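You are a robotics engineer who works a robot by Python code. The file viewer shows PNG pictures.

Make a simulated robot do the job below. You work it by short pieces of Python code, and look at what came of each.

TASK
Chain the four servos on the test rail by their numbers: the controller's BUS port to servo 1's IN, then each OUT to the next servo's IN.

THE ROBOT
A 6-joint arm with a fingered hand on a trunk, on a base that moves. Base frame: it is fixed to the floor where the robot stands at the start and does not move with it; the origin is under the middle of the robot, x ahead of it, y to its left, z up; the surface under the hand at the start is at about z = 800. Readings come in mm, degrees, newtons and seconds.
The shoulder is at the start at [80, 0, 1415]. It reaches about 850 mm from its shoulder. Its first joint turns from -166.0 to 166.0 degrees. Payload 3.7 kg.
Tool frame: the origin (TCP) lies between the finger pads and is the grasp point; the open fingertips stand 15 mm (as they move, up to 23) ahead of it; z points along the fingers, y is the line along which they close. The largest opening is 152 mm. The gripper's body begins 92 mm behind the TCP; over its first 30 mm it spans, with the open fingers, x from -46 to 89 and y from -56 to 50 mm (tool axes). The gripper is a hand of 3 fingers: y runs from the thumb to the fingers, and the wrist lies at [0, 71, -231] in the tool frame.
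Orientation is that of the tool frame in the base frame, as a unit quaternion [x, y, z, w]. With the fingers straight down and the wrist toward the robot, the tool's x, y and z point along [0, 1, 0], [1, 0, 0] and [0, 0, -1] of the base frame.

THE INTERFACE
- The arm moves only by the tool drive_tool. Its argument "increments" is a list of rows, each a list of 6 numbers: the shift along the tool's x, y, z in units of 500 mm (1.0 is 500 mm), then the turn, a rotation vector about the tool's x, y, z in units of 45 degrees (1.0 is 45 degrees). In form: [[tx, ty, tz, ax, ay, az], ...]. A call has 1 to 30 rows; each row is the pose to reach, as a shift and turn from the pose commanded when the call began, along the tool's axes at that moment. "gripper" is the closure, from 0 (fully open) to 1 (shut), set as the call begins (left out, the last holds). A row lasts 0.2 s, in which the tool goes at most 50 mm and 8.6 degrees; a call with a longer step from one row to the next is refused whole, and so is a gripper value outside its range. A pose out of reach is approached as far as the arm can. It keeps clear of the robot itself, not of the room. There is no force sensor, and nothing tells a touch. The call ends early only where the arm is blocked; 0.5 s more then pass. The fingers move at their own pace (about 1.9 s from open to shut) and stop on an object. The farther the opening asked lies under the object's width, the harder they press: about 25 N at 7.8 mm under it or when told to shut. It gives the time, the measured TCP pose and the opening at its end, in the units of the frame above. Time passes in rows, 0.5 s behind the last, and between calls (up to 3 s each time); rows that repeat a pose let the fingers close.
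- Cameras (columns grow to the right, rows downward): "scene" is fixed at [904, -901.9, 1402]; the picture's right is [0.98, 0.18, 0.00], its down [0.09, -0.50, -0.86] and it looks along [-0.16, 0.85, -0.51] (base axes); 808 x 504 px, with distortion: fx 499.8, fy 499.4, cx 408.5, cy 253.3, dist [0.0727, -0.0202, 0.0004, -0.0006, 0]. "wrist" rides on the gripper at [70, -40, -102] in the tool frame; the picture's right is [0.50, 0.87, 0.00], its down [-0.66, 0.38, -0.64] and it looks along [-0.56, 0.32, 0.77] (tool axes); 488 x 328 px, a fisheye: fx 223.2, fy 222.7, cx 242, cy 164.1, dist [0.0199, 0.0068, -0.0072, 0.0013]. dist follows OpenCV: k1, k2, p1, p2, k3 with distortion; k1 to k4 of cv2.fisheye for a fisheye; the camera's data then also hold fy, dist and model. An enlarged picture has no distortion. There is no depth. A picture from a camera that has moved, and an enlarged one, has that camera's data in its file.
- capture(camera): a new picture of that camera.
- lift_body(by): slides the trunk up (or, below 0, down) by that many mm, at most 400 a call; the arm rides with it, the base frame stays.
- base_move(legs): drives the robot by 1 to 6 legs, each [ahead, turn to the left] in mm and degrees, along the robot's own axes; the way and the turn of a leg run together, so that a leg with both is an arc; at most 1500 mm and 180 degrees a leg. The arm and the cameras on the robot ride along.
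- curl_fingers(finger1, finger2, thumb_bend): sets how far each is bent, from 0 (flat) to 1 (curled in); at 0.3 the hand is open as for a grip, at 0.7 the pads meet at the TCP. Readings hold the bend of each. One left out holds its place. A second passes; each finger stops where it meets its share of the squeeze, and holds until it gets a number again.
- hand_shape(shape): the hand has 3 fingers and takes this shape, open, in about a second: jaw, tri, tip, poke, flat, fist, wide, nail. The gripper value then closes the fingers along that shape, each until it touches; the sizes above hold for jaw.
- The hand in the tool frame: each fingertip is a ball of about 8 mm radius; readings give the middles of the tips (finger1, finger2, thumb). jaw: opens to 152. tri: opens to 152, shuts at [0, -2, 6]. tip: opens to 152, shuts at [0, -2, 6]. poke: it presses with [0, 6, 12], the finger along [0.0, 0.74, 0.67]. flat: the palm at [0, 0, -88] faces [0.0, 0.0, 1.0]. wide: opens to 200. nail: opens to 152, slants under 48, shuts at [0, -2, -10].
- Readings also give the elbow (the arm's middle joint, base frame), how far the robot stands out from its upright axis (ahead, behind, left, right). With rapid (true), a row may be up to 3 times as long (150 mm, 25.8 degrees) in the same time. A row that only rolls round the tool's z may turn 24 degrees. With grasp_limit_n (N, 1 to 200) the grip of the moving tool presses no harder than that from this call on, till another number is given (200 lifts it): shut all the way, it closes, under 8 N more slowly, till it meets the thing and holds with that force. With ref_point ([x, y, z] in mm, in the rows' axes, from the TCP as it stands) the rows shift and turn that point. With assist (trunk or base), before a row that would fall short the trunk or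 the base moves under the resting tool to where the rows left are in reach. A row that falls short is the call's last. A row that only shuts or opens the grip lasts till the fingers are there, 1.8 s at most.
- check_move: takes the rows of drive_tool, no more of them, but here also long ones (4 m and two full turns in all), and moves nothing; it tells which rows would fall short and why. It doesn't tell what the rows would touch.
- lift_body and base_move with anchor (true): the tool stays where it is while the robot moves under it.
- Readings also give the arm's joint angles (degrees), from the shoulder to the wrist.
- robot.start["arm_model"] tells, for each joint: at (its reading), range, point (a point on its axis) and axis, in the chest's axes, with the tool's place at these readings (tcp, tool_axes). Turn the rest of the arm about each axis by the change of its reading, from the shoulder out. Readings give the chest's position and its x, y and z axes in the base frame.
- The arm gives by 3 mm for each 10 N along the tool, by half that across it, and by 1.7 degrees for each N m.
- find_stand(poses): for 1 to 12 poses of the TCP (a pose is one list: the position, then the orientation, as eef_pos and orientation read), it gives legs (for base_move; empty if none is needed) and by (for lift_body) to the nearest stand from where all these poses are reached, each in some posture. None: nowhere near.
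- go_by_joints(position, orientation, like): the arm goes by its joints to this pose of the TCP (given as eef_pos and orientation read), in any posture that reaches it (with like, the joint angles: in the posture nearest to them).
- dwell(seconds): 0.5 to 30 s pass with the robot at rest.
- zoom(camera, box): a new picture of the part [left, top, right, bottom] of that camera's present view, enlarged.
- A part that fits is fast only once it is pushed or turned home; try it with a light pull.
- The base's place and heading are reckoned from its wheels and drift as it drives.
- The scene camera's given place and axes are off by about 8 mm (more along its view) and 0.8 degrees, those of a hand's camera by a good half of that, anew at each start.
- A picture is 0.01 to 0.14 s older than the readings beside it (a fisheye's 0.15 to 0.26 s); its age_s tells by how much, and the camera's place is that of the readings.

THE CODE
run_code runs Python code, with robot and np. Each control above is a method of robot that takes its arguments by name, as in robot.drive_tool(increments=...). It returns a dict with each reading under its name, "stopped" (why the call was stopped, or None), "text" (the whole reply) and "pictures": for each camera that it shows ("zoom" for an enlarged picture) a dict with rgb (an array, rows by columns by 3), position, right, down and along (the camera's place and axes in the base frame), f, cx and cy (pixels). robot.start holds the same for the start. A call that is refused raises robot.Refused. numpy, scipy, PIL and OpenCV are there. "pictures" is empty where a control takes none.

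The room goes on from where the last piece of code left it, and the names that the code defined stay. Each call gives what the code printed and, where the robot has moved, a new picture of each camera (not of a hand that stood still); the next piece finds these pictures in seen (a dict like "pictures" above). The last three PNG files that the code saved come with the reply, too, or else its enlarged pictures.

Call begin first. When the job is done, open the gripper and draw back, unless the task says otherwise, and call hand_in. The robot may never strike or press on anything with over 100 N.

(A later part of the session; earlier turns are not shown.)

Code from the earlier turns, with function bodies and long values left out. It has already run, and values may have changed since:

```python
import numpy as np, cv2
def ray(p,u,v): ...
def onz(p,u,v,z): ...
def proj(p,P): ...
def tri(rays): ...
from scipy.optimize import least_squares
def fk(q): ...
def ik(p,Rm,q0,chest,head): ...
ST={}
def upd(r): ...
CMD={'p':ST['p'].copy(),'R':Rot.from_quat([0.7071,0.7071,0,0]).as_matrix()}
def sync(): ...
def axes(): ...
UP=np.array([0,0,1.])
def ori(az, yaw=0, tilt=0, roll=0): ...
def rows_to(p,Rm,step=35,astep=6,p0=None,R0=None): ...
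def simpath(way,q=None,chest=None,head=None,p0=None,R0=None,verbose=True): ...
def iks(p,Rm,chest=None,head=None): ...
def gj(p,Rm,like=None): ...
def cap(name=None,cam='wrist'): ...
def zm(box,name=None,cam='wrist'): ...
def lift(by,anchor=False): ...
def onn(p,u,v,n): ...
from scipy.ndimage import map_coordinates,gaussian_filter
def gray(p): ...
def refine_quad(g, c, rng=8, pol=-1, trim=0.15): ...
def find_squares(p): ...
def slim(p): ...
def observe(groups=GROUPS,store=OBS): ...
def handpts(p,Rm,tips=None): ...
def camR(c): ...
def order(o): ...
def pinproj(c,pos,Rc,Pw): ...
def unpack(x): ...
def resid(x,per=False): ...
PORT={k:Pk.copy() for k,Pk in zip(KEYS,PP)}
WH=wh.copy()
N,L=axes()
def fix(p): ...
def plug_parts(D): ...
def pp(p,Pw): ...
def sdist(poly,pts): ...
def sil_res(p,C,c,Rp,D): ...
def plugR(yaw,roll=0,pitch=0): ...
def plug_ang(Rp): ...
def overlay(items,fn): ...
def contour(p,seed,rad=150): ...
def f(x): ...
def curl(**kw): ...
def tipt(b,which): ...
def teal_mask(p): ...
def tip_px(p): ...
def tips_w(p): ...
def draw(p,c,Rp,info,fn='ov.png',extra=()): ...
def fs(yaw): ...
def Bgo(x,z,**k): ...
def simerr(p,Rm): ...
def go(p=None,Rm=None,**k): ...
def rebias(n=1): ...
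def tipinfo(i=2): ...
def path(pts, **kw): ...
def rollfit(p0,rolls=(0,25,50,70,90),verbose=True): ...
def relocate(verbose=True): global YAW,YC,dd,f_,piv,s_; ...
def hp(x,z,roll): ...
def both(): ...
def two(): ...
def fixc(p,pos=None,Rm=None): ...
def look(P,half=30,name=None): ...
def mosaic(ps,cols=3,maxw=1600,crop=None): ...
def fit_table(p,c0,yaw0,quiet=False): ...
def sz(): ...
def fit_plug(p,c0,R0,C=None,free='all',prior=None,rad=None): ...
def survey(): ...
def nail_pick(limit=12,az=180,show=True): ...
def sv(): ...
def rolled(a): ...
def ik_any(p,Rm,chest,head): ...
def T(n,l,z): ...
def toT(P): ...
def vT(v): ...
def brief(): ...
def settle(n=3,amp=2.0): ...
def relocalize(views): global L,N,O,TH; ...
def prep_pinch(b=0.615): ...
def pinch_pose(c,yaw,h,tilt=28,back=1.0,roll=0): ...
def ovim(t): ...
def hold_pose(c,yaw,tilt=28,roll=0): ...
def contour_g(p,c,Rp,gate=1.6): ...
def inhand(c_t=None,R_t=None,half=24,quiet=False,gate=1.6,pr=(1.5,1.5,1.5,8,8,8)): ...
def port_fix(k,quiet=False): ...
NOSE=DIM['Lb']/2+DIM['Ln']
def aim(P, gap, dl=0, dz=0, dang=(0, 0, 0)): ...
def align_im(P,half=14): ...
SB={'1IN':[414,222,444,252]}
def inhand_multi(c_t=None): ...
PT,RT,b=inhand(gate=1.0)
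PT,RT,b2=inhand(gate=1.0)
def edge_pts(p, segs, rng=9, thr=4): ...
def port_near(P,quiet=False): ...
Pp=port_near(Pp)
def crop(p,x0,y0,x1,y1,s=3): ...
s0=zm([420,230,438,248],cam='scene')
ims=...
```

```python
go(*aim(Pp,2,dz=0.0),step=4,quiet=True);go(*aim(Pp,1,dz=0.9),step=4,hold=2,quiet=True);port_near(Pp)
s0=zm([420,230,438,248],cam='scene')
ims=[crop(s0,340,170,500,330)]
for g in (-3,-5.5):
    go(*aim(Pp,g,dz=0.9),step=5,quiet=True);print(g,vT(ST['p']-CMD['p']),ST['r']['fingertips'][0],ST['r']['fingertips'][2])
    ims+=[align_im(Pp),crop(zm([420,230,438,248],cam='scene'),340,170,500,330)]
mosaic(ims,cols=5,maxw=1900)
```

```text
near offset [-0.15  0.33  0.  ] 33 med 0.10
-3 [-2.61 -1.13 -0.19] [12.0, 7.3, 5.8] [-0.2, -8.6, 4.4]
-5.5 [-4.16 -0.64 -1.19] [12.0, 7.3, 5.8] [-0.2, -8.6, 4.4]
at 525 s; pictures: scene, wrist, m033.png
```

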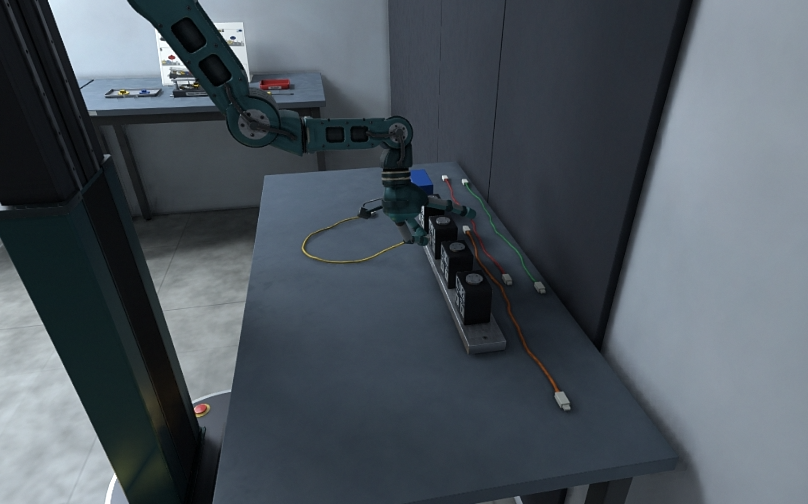

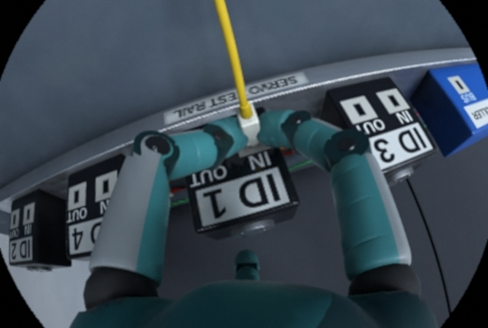

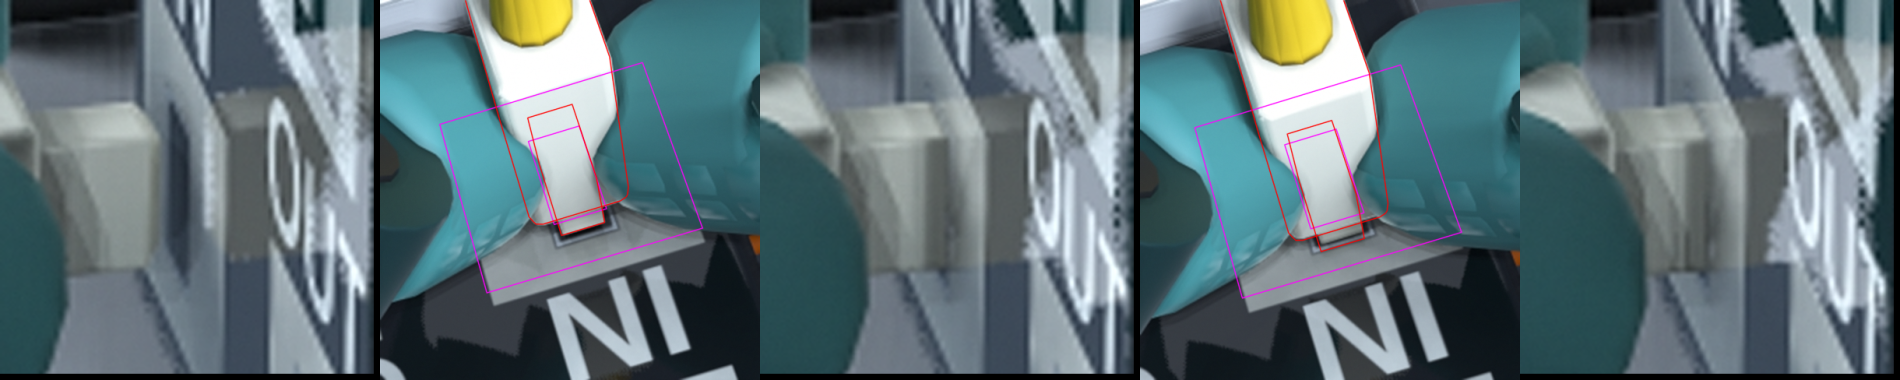

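```python
go(*aim(Pp,2,dz=0.5),step=4,quiet=True)
def probe(dl,dz,g=-3,dang=(0,0,0)):
    go(*aim(Pp,2,dl=dl,dz=dz,dang=dang),step=4,hold=1,quiet=True)
    go(*aim(Pp,g,dl=dl,dz=dz,dang=dang),step=2.5,hold=1,quiet=True)
    e=vT(ST['p']-CMD['p']);print(dl,dz,dang,e);return e[0]
done=False
for dl,dz in [(0.7,0.5),(-0.7,0.5),(0,0.45),(0.7,1.2),(-0.7,1.2),(0.7,-0.2),(-0.7,-0.2),(1.4,0.5),(-1.4,0.5)]:
    e=probe(dl,dz)
    if e>-0.9:
        done=True;break
    go(*aim(Pp,2,dl=dl,dz=dz),step=5,quiet=True)
mosaic([align_im(Pp),crop(zm([420,230,438,248],cam='scene'),340,170,500,330)])
```

```text
0.7 0.5 (0, 0, 0) [-1.71 -0.9   1.11]
-0.7 0.5 (0, 0, 0) [-2.48 -0.38 -0.29]
0 0.45 (0, 0, 0) [-1.44 -0.62 -0.04]
0.7 1.2 (0, 0, 0) [-1.24 -1.08  0.51]
-0.7 1.2 (0, 0, 0) [-1.7  -0.03  0.81]
0.7 -0.2 (0, 0, 0) [-1.56 -1.06  0.11]
-0.7 -0.2 (0, 0, 0) [-1.76  0.1   0.61]
1.4 0.5 (0, 0, 0) [-1.03 -0.14  0.41]
-1.4 0.5 (0, 0, 0) [-2.18 -0.01 -0.49]
at 546 s; pictures: scene, wrist, m034.png
```

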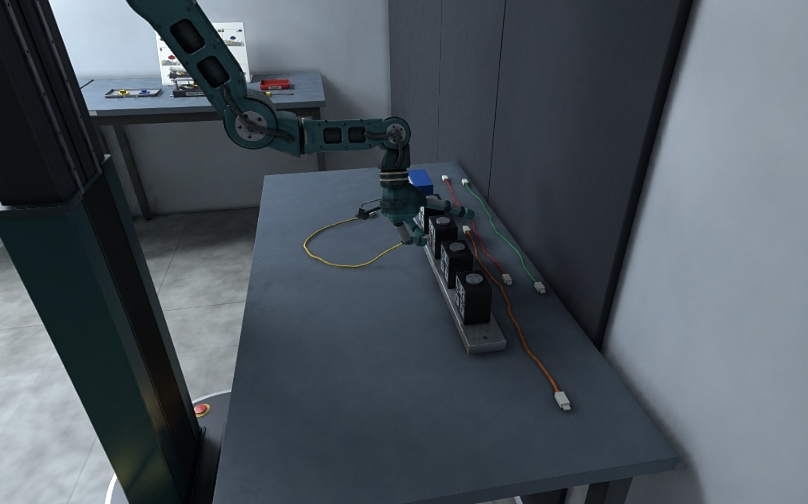

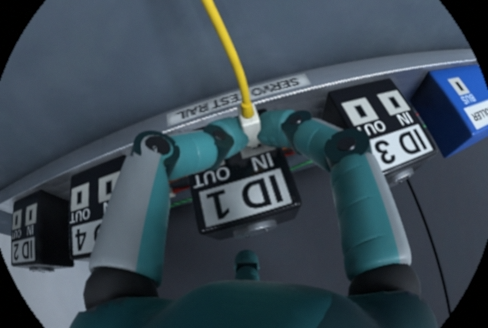

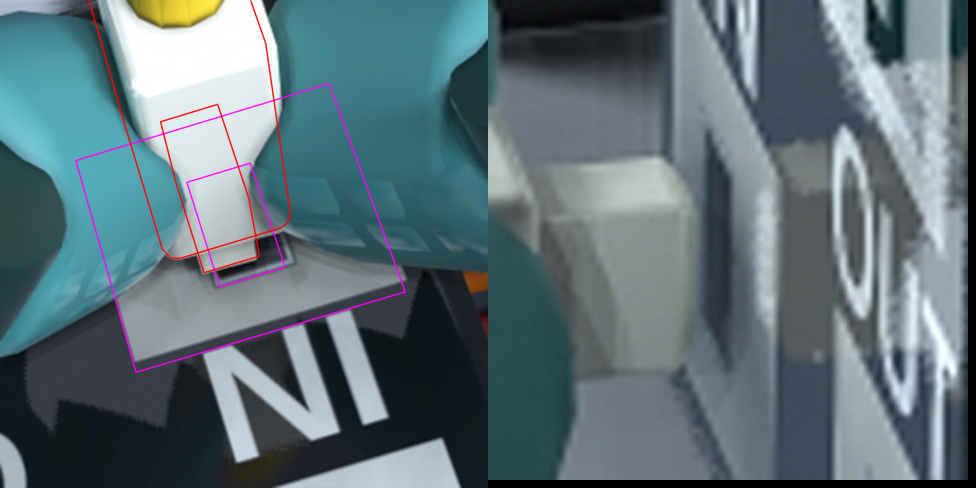

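```python
go(*aim(Pp,44,dz=0),step=8,hold=2,quiet=True)
PT,RT,b=inhand(gate=2,pr=(2,2,2,10,10,10));PT,RT,b=inhand(gate=1.0)
go(*aim(Pp,44,dz=0),step=8,astep=2,hold=2,quiet=True);PT,RT,b=inhand(gate=1.0)
go(*aim(Pp,15),step=8,hold=1,quiet=True);go(*aim(Pp,2),step=4,hold=2,quiet=True);Pp=port_near(Pp)
ims=[ovim(b)]
for dl,dz in [(0,0.4),(0,4.5)]:
    go(*aim(Pp,2,dl=dl,dz=dz),step=4,hold=1,quiet=True);ims.append(crop(zm([420,230,438,248],cam='scene'),340,150,500,330))
    go(*aim(Pp,-2,dl=dl,dz=dz),step=2,hold=1,quiet=True);print(vT(ST['p']-CMD['p']));ims.append(crop(zm([420,230,438,248],cam='scene'),340,150,500,330))
    go(*aim(Pp,2,dl=dl,dz=dz),step=4,quiet=True)
mosaic(ims,cols=5,maxw=1900)
```

```text
in hand [ 8.17 -3.3   9.03] world ang [-1.57 91.68  0.03] fit 0.037 0.92 135 open 5.4
in hand [ 8.23 -3.3   8.87] world ang [-1.54 91.74  0.11] fit 0.036 0.9 136 open 5.4
in hand [ 8.2  -3.28  8.95] world ang [-0.04 89.95 -0.  ] fit 0.037 0.9 136 open 5.4
near offset [-0.75  0.51 -0.02] 37 med 0.05
[-1.98 -0.5  -0.18]
[-0.26 -1.6   0.12]
at 556 s; pictures: scene, wrist, m035.png
```

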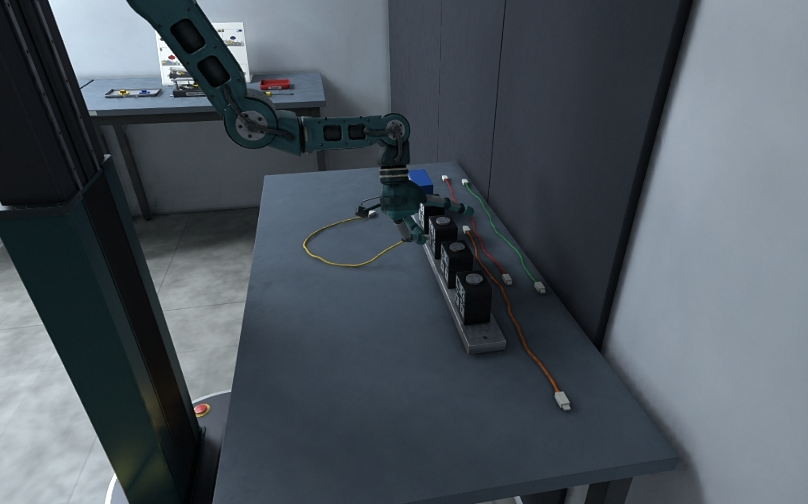

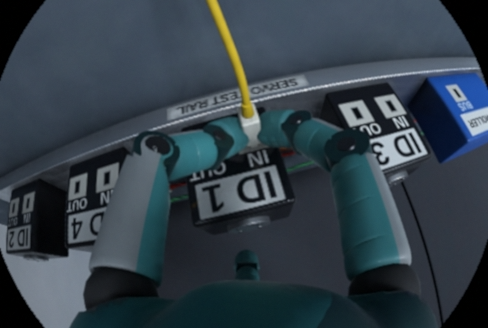

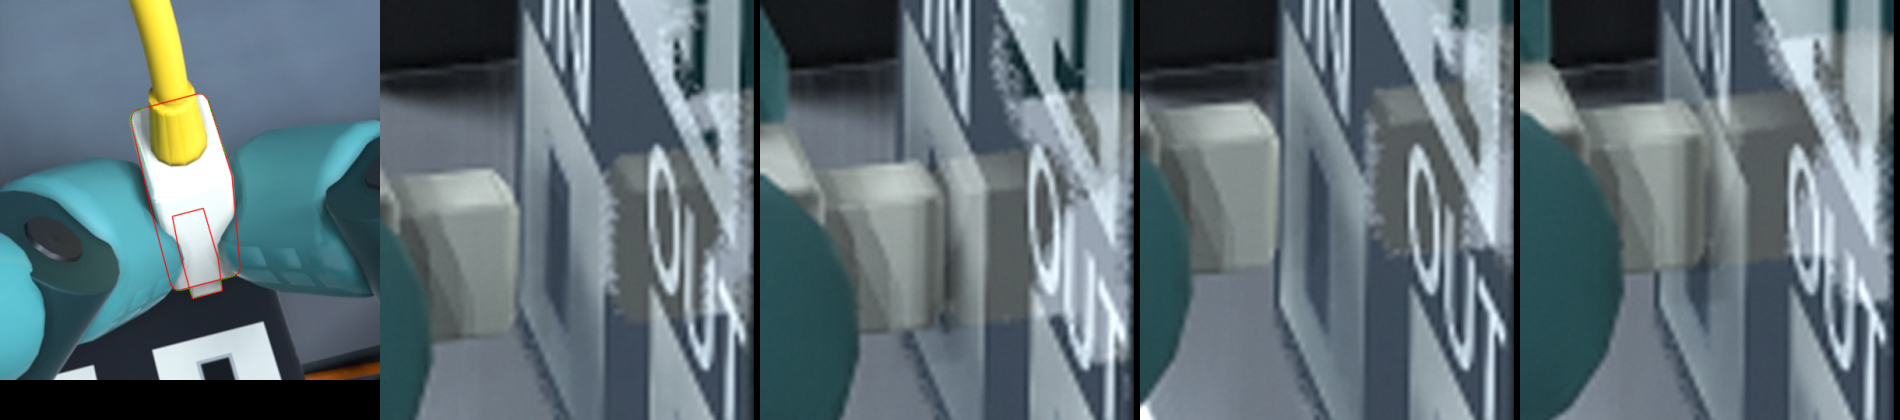

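```python
go(*aim(Pp,2,dz=0.5),step=4,hold=2,quiet=True);Pp=port_near(Pp);go(*aim(Pp,1.5,dz=0.5),step=4,hold=2,quiet=True);Pp=port_near(Pp)
ims=[];ims2=[]
for g in (0,-2,-4,-6,-7.5):
    go(*aim(Pp,g,dz=0.5),step=2,hold=1,quiet=True);print(g,vT(ST['p']-CMD['p']),ST['r']['fingertips'][0],ST['r']['fingertips'][2])
    ims.append(crop(zm([420,230,438,248],cam='scene'),340,170,500,330));ims2.append(look(Pp+UP*2,12)['rgb'])
go(*aim(Pp,2,dz=0.5),step=4,hold=1,quiet=True)
mosaic(ims+ims2,cols=5,maxw=1800)
```

```text
near offset [0.54 0.11 0.38] 38 med 0.08
near offset [-0.36 -0.68 -0.1 ] 35 med 0.06
0 [-0.42 -1.44 -0.36] [12.9, 7.3, 5.8] [-0.1, -8.4, 5.8]
-2 [-1.14  0.2   0.64] [12.9, 7.3, 5.8] [-0.1, -8.4, 5.8]
-4 [-1.35 -1.56 -0.16] [12.9, 7.3, 5.8] [-0.1, -8.4, 5.8]
-6 [-3.02 -1.26  0.04] [12.9, 7.3, 5.8] [-0.1, -8.4, 5.8]
-7.5 [-4.3  -1.24  0.24] [12.9, 7.3, 5.8] [-0.1, -8.4, 5.8]
at 561 s; pictures: scene, wrist, m036.png
```

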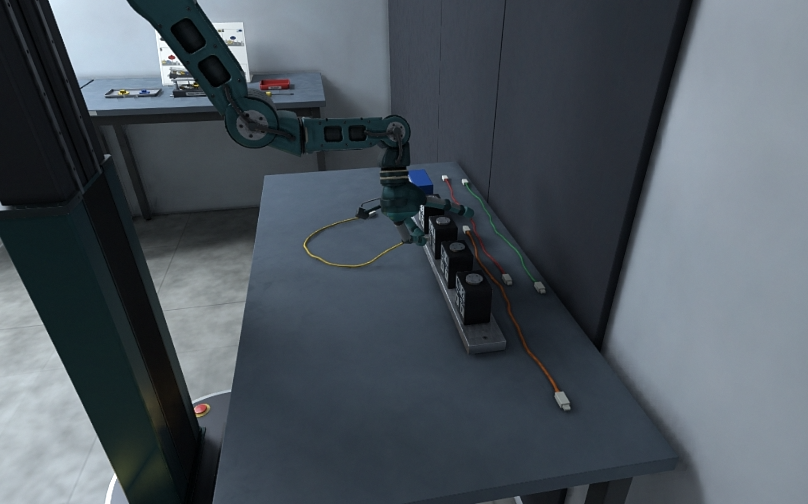

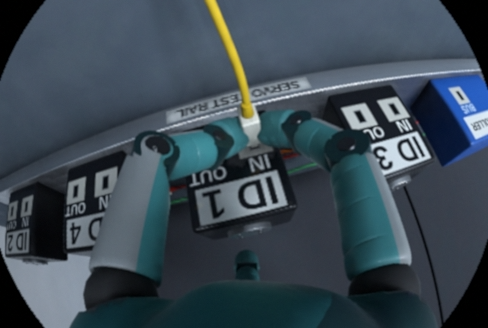

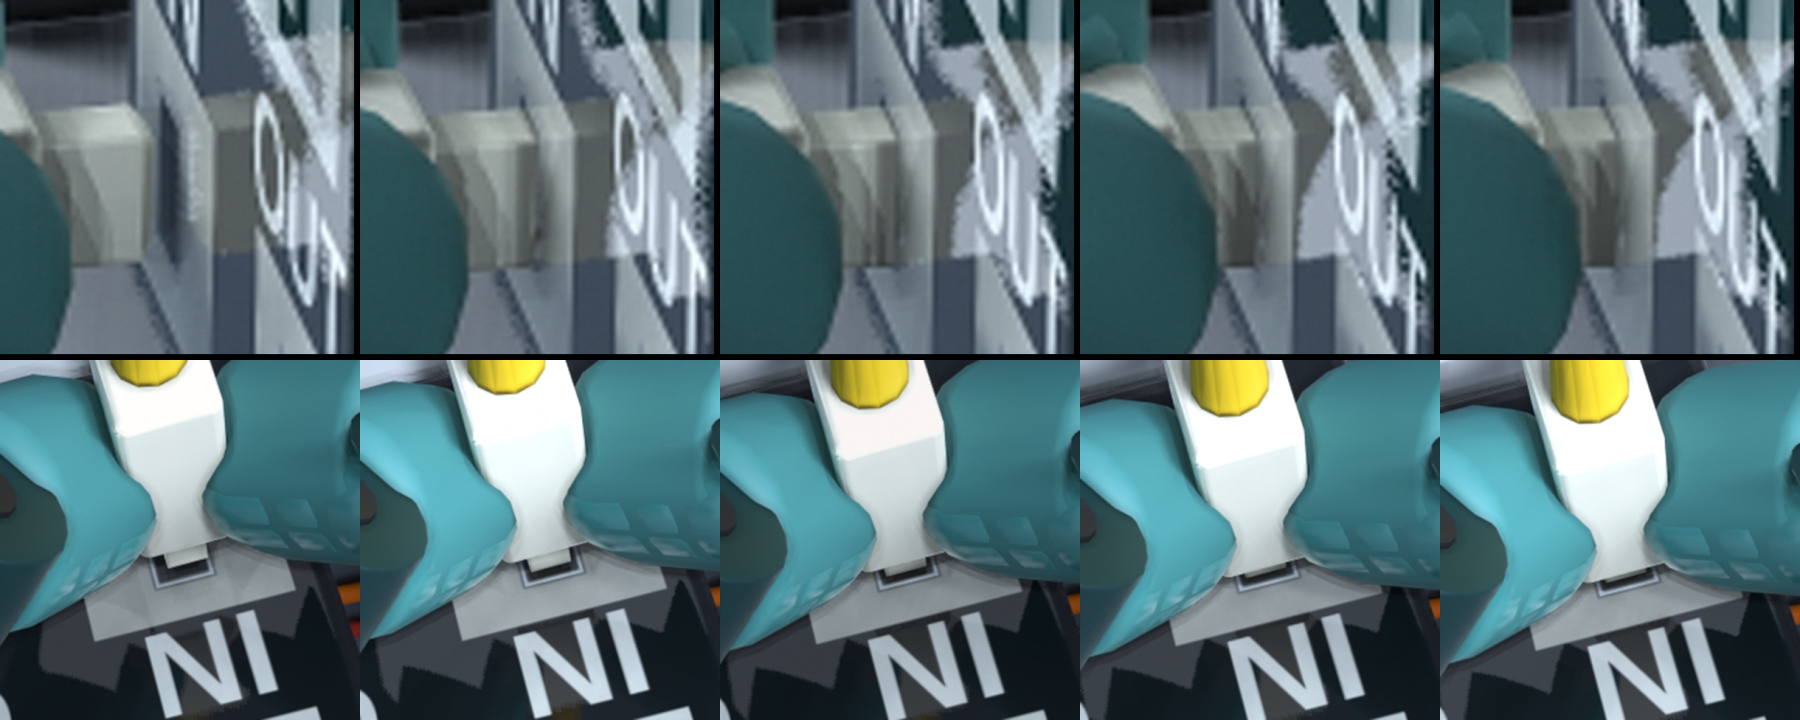

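```python
ims=[];ims2=[]
def snap(tag):
    print(tag,vT(ST['p']-CMD['p']),ST['r']['fingertips'][0],ST['r']['fingertips'][2])
    ims.append(crop(zm([420,230,438,248],cam='scene'),340,170,500,330));ims2.append(look(Pp+UP*2,12)['rgb'])
go(*aim(Pp,-4.5,dl=-0.4,dz=0.5),step=2,hold=1,quiet=True);snap('in')
for dl,dz in [(-1.6,0.5),(-0.4,1.7),(0.6,0.5),(-0.4,-0.7)]:
    path([aim(Pp,-5,dl=dl,dz=dz)]*2);snap((dl,dz))
mosaic(ims+ims2,cols=5,maxw=1800)
```

```text
in [-1.12  0.16 -1.16] [12.9, 7.3, 5.8] [-0.1, -8.4, 5.8]
(-1.6, 0.5) [-1.03 -0.16  0.34] [12.9, 7.3, 5.8] [-0.1, -8.4, 5.8]
(-0.4, 1.7) [-1.62  0.16 -0.66] [12.9, 7.3, 5.8] [-0.1, -8.4, 5.8]
(0.6, 0.5) [-1.42 -0.6   0.04] [12.9, 7.3, 5.8] [-0.1, -8.4, 5.8]
(-0.4, -0.7) [-1.27 -0.3   1.94] [12.9, 7.3, 5.8] [-0.1, -8.4, 5.8]
at 565 s; pictures: scene, wrist, m037.png
```

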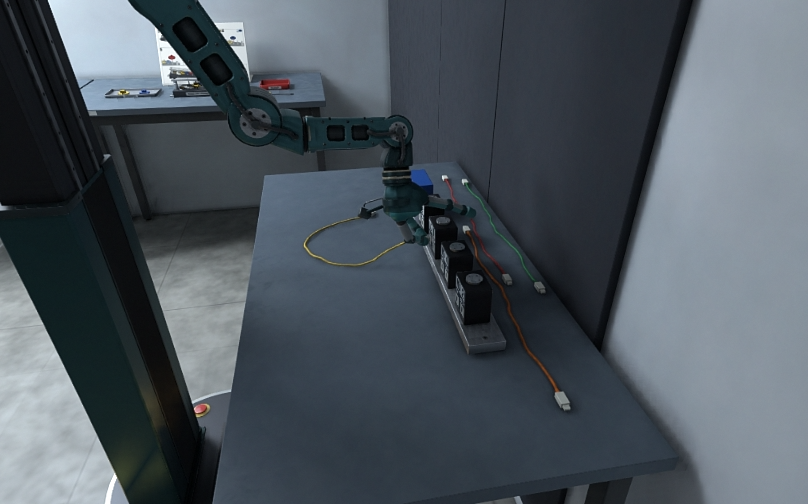

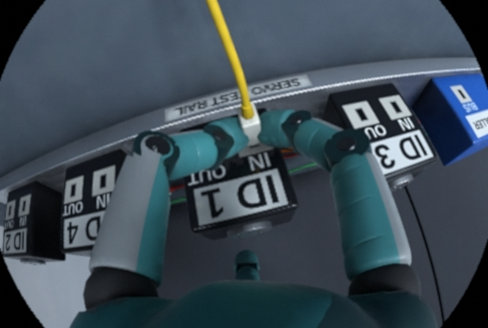

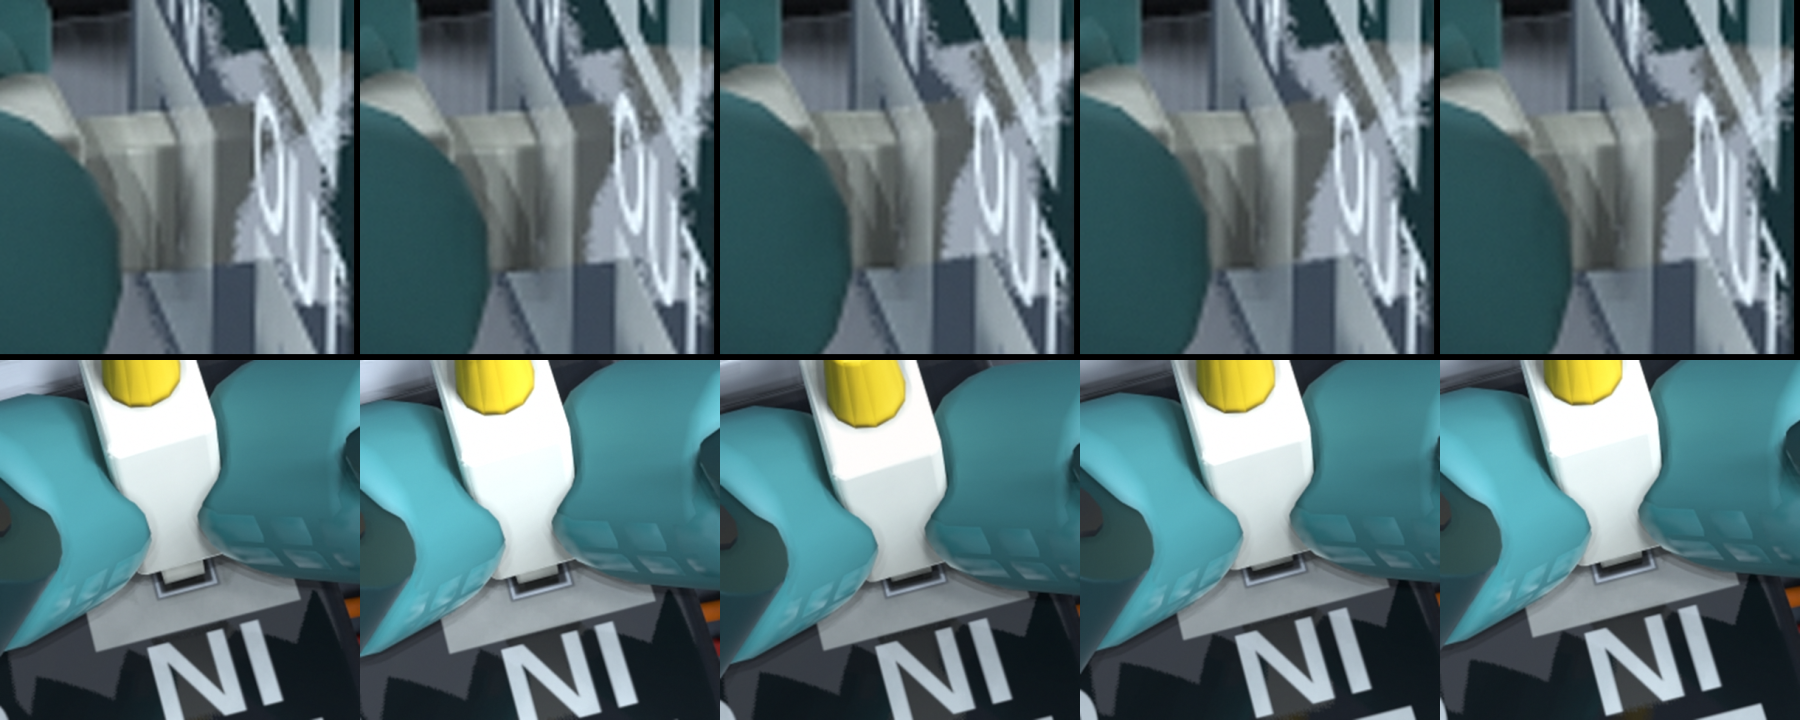

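```python
ims=[];ims2=[]
for g in (-6,-8,-9.5,-11):
    path([aim(Pp,g,dl=-0.6,dz=0.7)]*2);snap(g)
    if vT(ST['p']-CMD['p'])[0]<-6.5:break
path([aim(Pp,-4.5,dl=-0.6,dz=0.7)]*3);snap('eased')
mosaic(ims+ims2,cols=len(ims),maxw=1800)
```

```text
-6 [-2.02 -0.3   0.74] [12.9, 7.3, 5.8] [-0.1, -8.4, 5.8]
-8 [-4.65 -0.27  0.54] [12.9, 7.3, 5.8] [-0.1, -8.4, 5.8]
-9.5 [-5.65 -0.36  0.84] [12.9, 7.3, 5.8] [-0.1, -8.4, 5.8]
-11 [-7.06  0.14  0.84] [12.9, 7.3, 5.8] [0.3, -8.4, 4.0]
eased [-0.42 -1.41  0.44] [12.9, 7.3, 5.8] [0.3, -8.4, 4.0]
at 567 s; pictures: scene, wrist, m038.png
```

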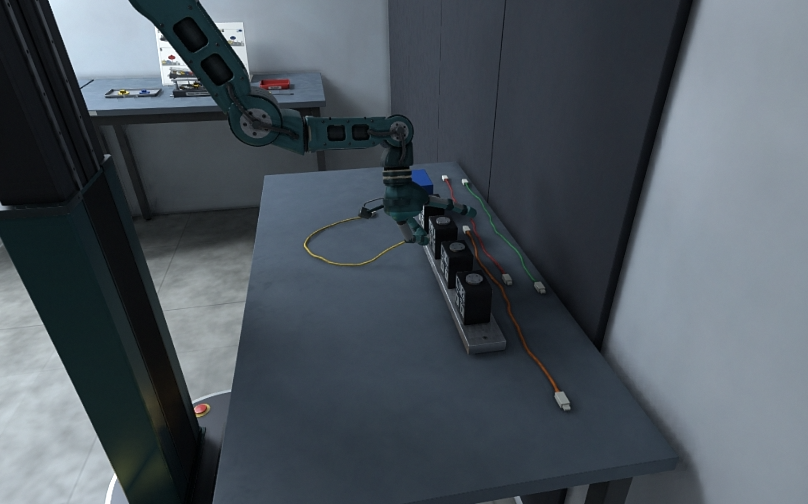

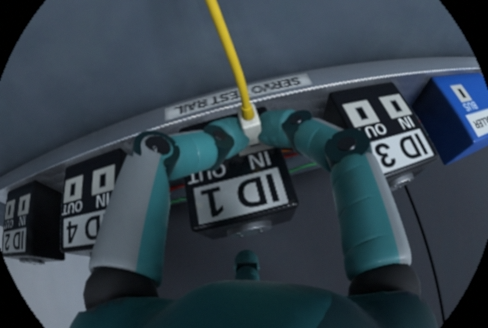

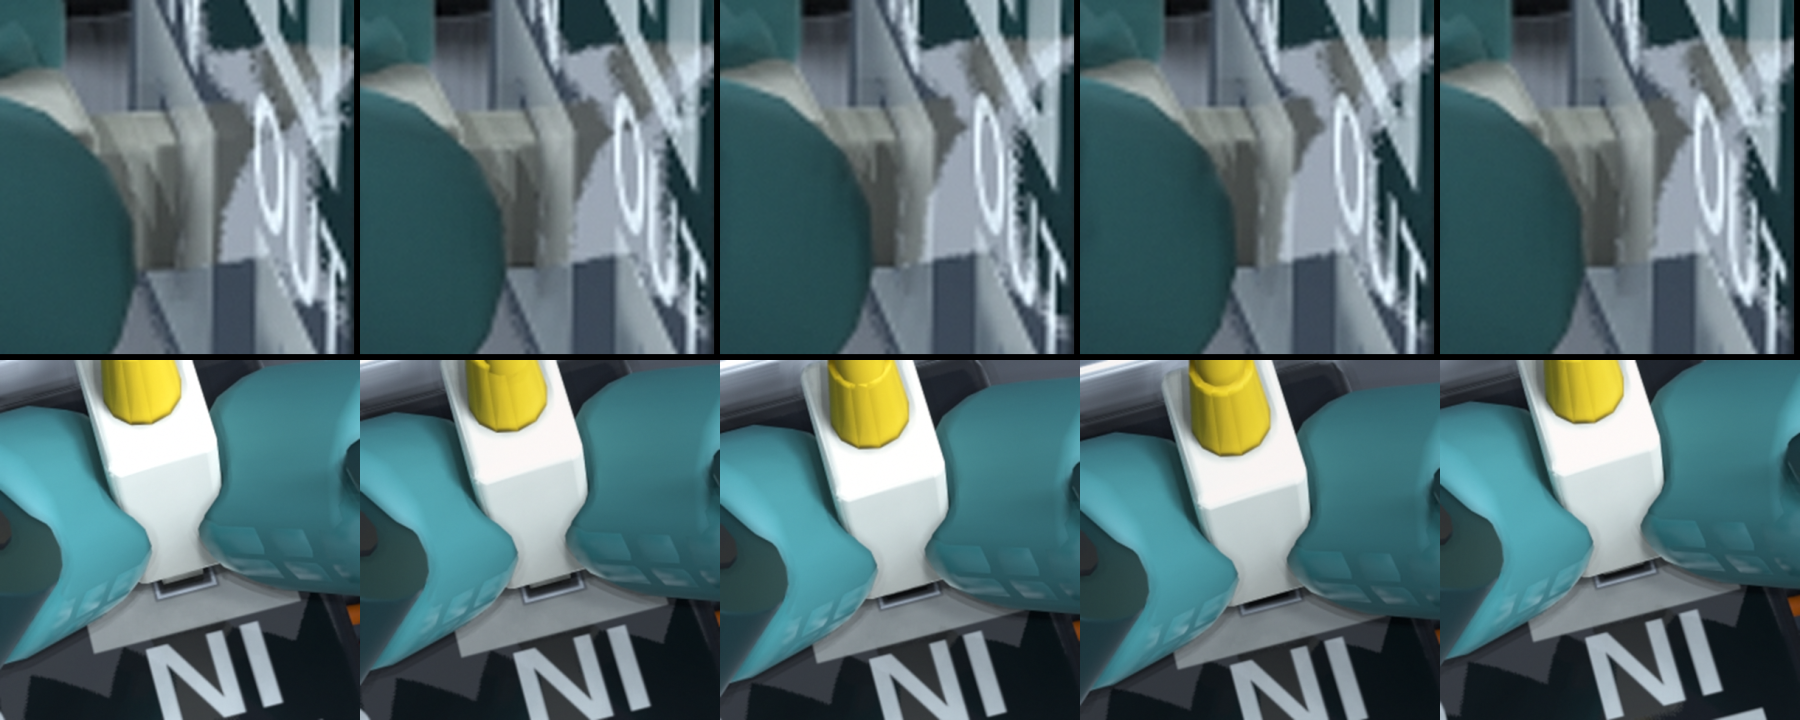

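```python
ims=[];ims2=[]
for g,dzs in [(-7,(0,-1,-2,-1)),(-8,(0,-1,-2.5,-1.2)),(-9,(-0.3,-1.5,-3,-1.5))]:
    pts=[]
    for rep in range(2):
        for dz in dzs:pts+=[aim(Pp,g,dl=-0.6,dz=dz)]*2
    path(pts);snap(g)
path([aim(Pp,-6,dl=-0.6,dz=0)]*3);snap('eased')
mosaic(ims+ims2,cols=len(ims),maxw=1500)
```

```text
-7 [-2.93 -0.34  0.74] [12.9, 7.3, 5.8] [0.3, -8.4, 4.0]
-8 [-4.32 -0.51  1.64] [12.9, 7.3, 5.8] [0.3, -8.4, 4.0]
-9 [-4.74 -0.41  1.44] [12.9, 7.3, 5.8] [0.3, -8.4, 4.0]
eased [-1.46 -0.52  0.64] [12.6, 7.3, 6.8] [0.3, -8.4, 4.0]
at 578 s; pictures: scene, wrist, m039.png
```

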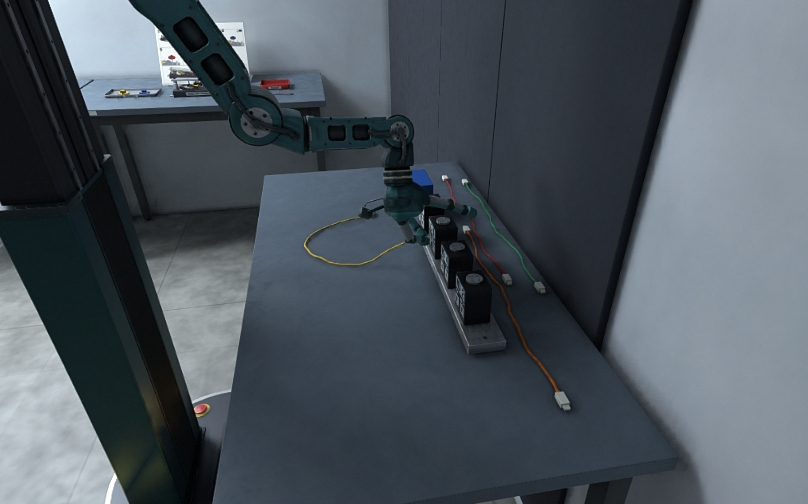

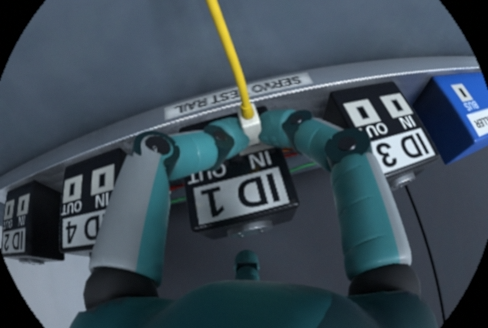

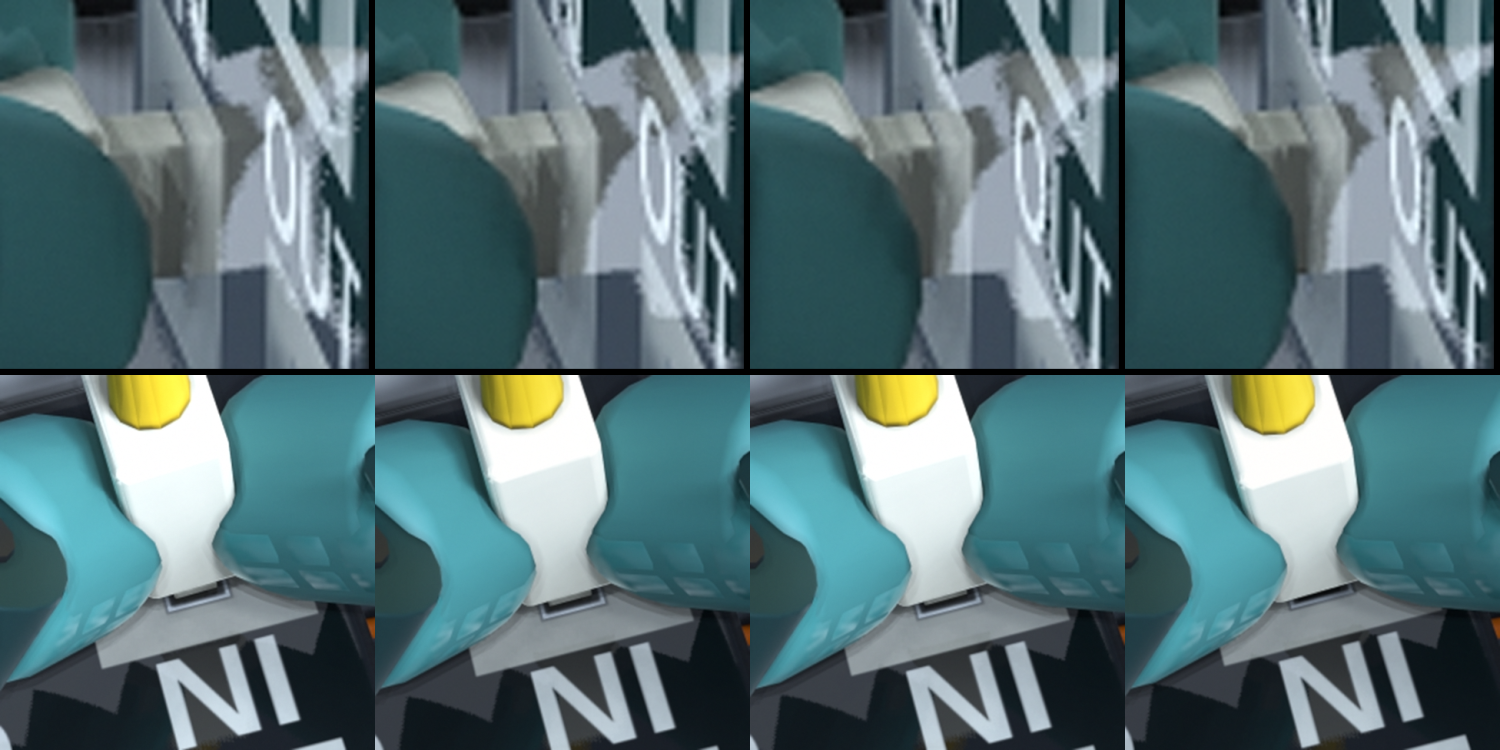

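```python
path([aim(Pp,-4.8,dl=-0.8,dz=0.5)]*3)
curl(finger1=0.62,thumb_bend=0.63)
go(CMD['p']-N*14+UP*4,step=4,hold=1,quiet=True)
a=look(Pp-N*14,26);b=zm([410,225,445,255],cam='scene')
c0=Pp-N*(NOSE-4);c,Rp,info=fit_plug(a,c0,plugR(0,90),C=contour_g(a,c0,plugR(0,90),2),prior=[6,6,6,30,30,30]);print('nose depth',(c+Rp[:,0]*NOSE-Pp)@N,vT(c+Rp[:,0]*NOSE-Pp),plug_ang(Rp),info['inl'])
mosaic([ovim((a,c,Rp,info)),b],crop=700)
```

```text
tips [[20.1, 12.0, 5.6], [-98.6, 56.9, -11.9], [0.1, -20.9, 6.4]] [0.62, 0.04, 0.63]
nose depth 0.8066299535967663 [ 0.81  0.72 -0.01] [ 1.71 88.92 -4.5 ] 0.96
at 581 s; pictures: scene, wrist, m040.png
```

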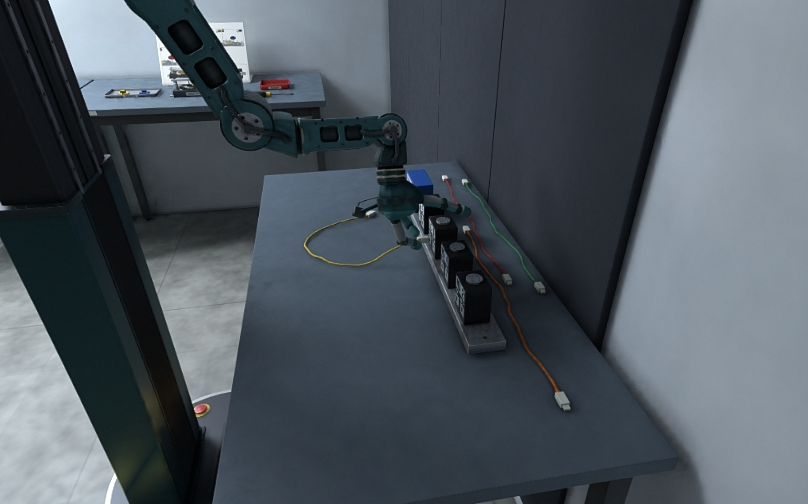

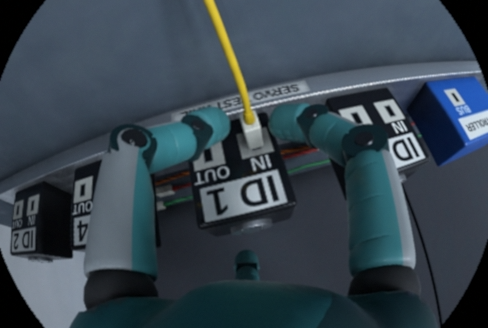

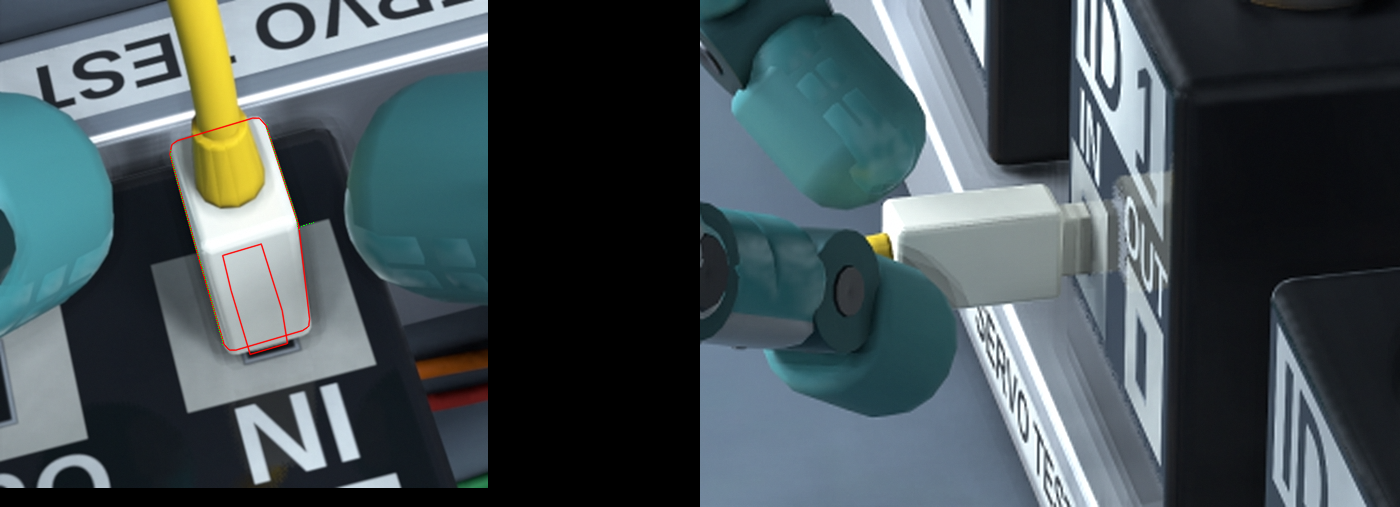

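```python
def pinch_at(P,yaw=0,tilt=28,roll=0,mid=np.array([5.8,-3.3,6.3])):
    Rm=ori(150,yaw,tilt,roll);return P-Rm@mid,Rm
Pq=Pp-N*(NOSE-4+5)
go(*pinch_at(Pq-N*4),step=3,astep=3,hold=2,quiet=True);Pp=port_near(Pp);Pp=port_near(Pp);Pq=Pp-N*(NOSE-4+5)
go(*pinch_at(Pq),step=3,hold=2,quiet=True,grasp_limit_n=35)
ims=[];ims2=[]
def snap(tag,box=None,P=None):
    print(tag,vT(ST['p']-CMD['p']),ST['r']['fingertips'][0],ST['r']['fingertips'][2])
    ims.append(crop(zm([420,230,438,248],cam='scene'),200,120,520,440,1.5));ims2.append(look(Pp-N*10,20)['rgb'])
snap('open')
curl(finger1=0.74,thumb_bend=0.74);upd(robot.dwell(seconds=0.7));snap('shut')
for adv in (2.5,5,7.5):
    go(*pinch_at(Pq+N*adv),step=1.5,hold=1,quiet=True);snap(adv)
mosaic(ims+ims2,cols=5,maxw=1800)
```

```text
near offset [-0.27  0.32  0.2 ] 48 med 0.07
near offset [ 0.01 -0.    0.  ] 48 med 0.06
open [ 0.   -0.72 -0.12] [20.1, 12.0, 5.6] [0.1, -20.9, 6.4]
tips [[14.5, 7.8, 7.5], [-98.6, 56.9, -11.9], [0.1, -6.6, 7.7]] [0.65, 0.04, 0.7]
shut [-0.4  -3.14  0.88] [14.5, 7.8, 7.5] [0.1, -6.6, 7.7]
2.5 [-2.58 -3.16  0.48] [15.3, 8.5, 6.9] [0.1, -6.6, 7.7]
tcp(T) [ 706.21 -227.41  853.7 ] err [-5.66 -3.26 -0.92] 0.60 deg q [-12.3  17.6   0.   65.6 -34.3 -87.5 -36. ] open 6.4
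time_s: 586.7
eef_pos: [745.0, 46.4, 853.7]
orientation: [0.076, 0.968, 0.1, 0.217]
opening: 6.4
shape: fingers
bend: [0.65, 0.04, 0.7]
fingertips: [[15.3, 8.5, 6.9], [-98.6, 56.9, -11.9], [0.1, -6.6, 7.7]]
joint angles: [-12.3, 17.6, 0.0, 65.6, -34.3, -87.5, -36.0]
elbow: [438.0, -63.5, 1139.0]
joints allow a turn about the tool's z of: [220.0, -110.0]
trunk travel left (down, up): [-815.0, 25.0]
robot x, y, heading: [252.2, -163.2, 21.2]
stands out: [644.0, 268.0, 304.0, 304.0]
chest position: [249.6, -169.7, 1454.1]
chest axes: [[0.9317, 0.3633, 0.0016], [-0.3633, 0.9317, 0.0008], [-0.0012, -0.0013, 1.0]]
Traceback (most recent call last):
  File "code89", line 14, in <module>
    go(*pinch_at(Pq+N*adv),step=1.5,hold=1,quiet=True);snap(adv)
    ~~^^^^^^^^^^^^^^^^^^^^^^^^^^^^^^^^^^^^^^^^^^^^^^^^
  File "code27", line 13, in go
    return _go(p,Rm,**k)
  File "code10", line 13, in go
    brief();print(r['text']);sync();raise RuntimeError('stopped or short')
                                    ^^^^^^^^^^^^^^^^^^^^^^^^^^^^^^^^^^^^^^
RuntimeError: stopped or short
at 587 s; pictures: scene, wrist, 992_zoom.png, 994_zoom.png, 995_zoom.png
```

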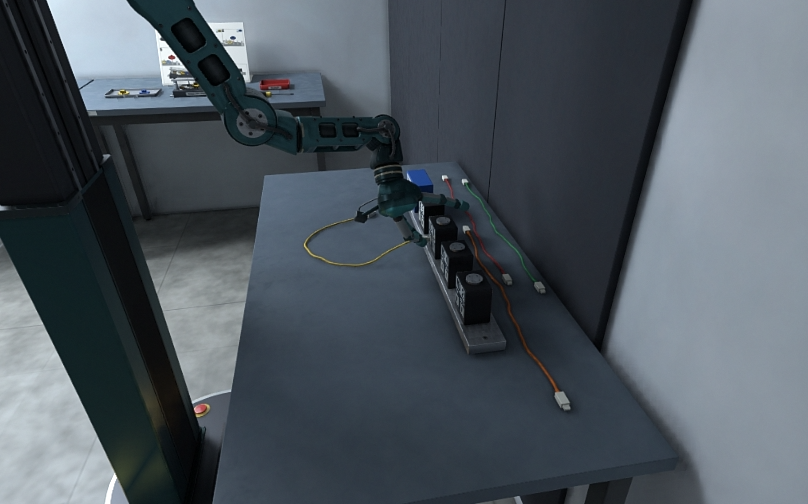

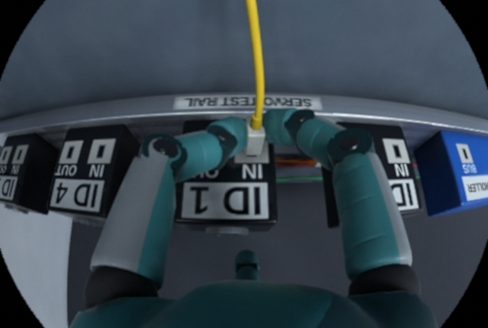

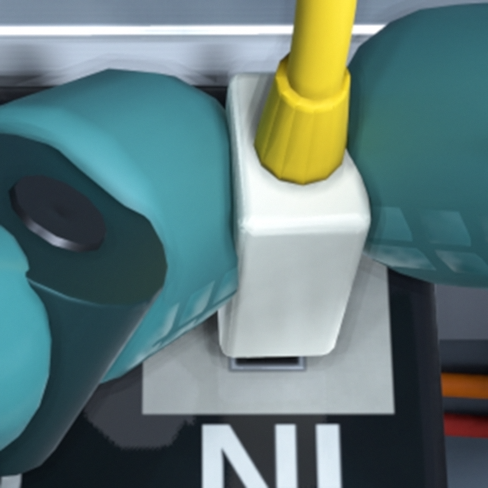

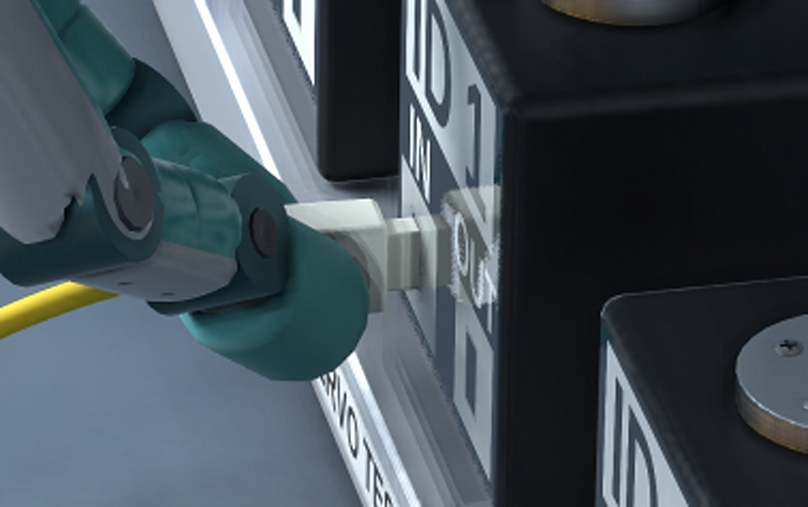

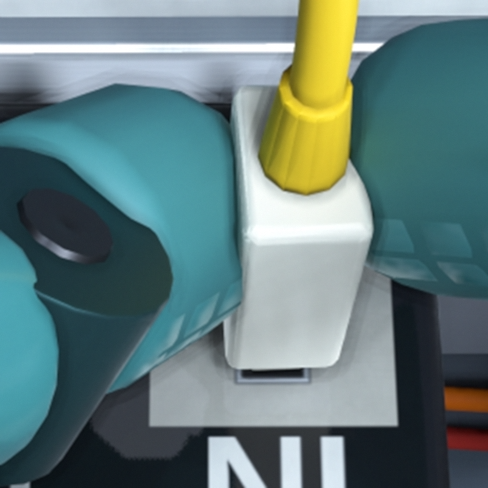

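```python
CMD['p'],CMD['R']=pinch_at(Pq+N*5)
ims=[];ims2=[]
path([pinch_at(Pq-L*3-N*0.5)]*3);snap('unload')
path([pinch_at(Pq-L*3.5-N*0.5)]*2);snap('unload2')
for adv in(3,5):
    pts=[]
    for dl,dz in [(0,0),(1,0),(-1,0),(0,1),(0,-1),(0,0)]:pts+=[pinch_at(Pq-L*(3.3+dl)+UP*dz+N*adv)]*2
    path(pts);snap(adv)
path([pinch_at(Pq-L*3.3+N*0.5)]*3);snap('eased')
mosaic(ims+ims2,cols=5,maxw=1800)
```

```text
unload [-1.02 -1.1  -0.12] [15.0, 8.9, 6.8] [0.5, -7.0, 5.9]
unload2 [-0.97 -0.73 -0.02] [15.0, 8.9, 6.8] [0.5, -7.0, 5.9]
3 [-3.73 -2.61 -0.82] [15.0, 8.9, 6.8] [0.4, -5.6, 5.7]
5 [-5.19 -2.61 -1.22] [15.0, 8.9, 6.8] [0.4, -5.6, 5.7]
eased [-1.08 -2.78 -1.32] [15.0, 8.9, 6.8] [0.4, -5.6, 5.7]
at 594 s; pictures: scene, wrist, m041.png
```

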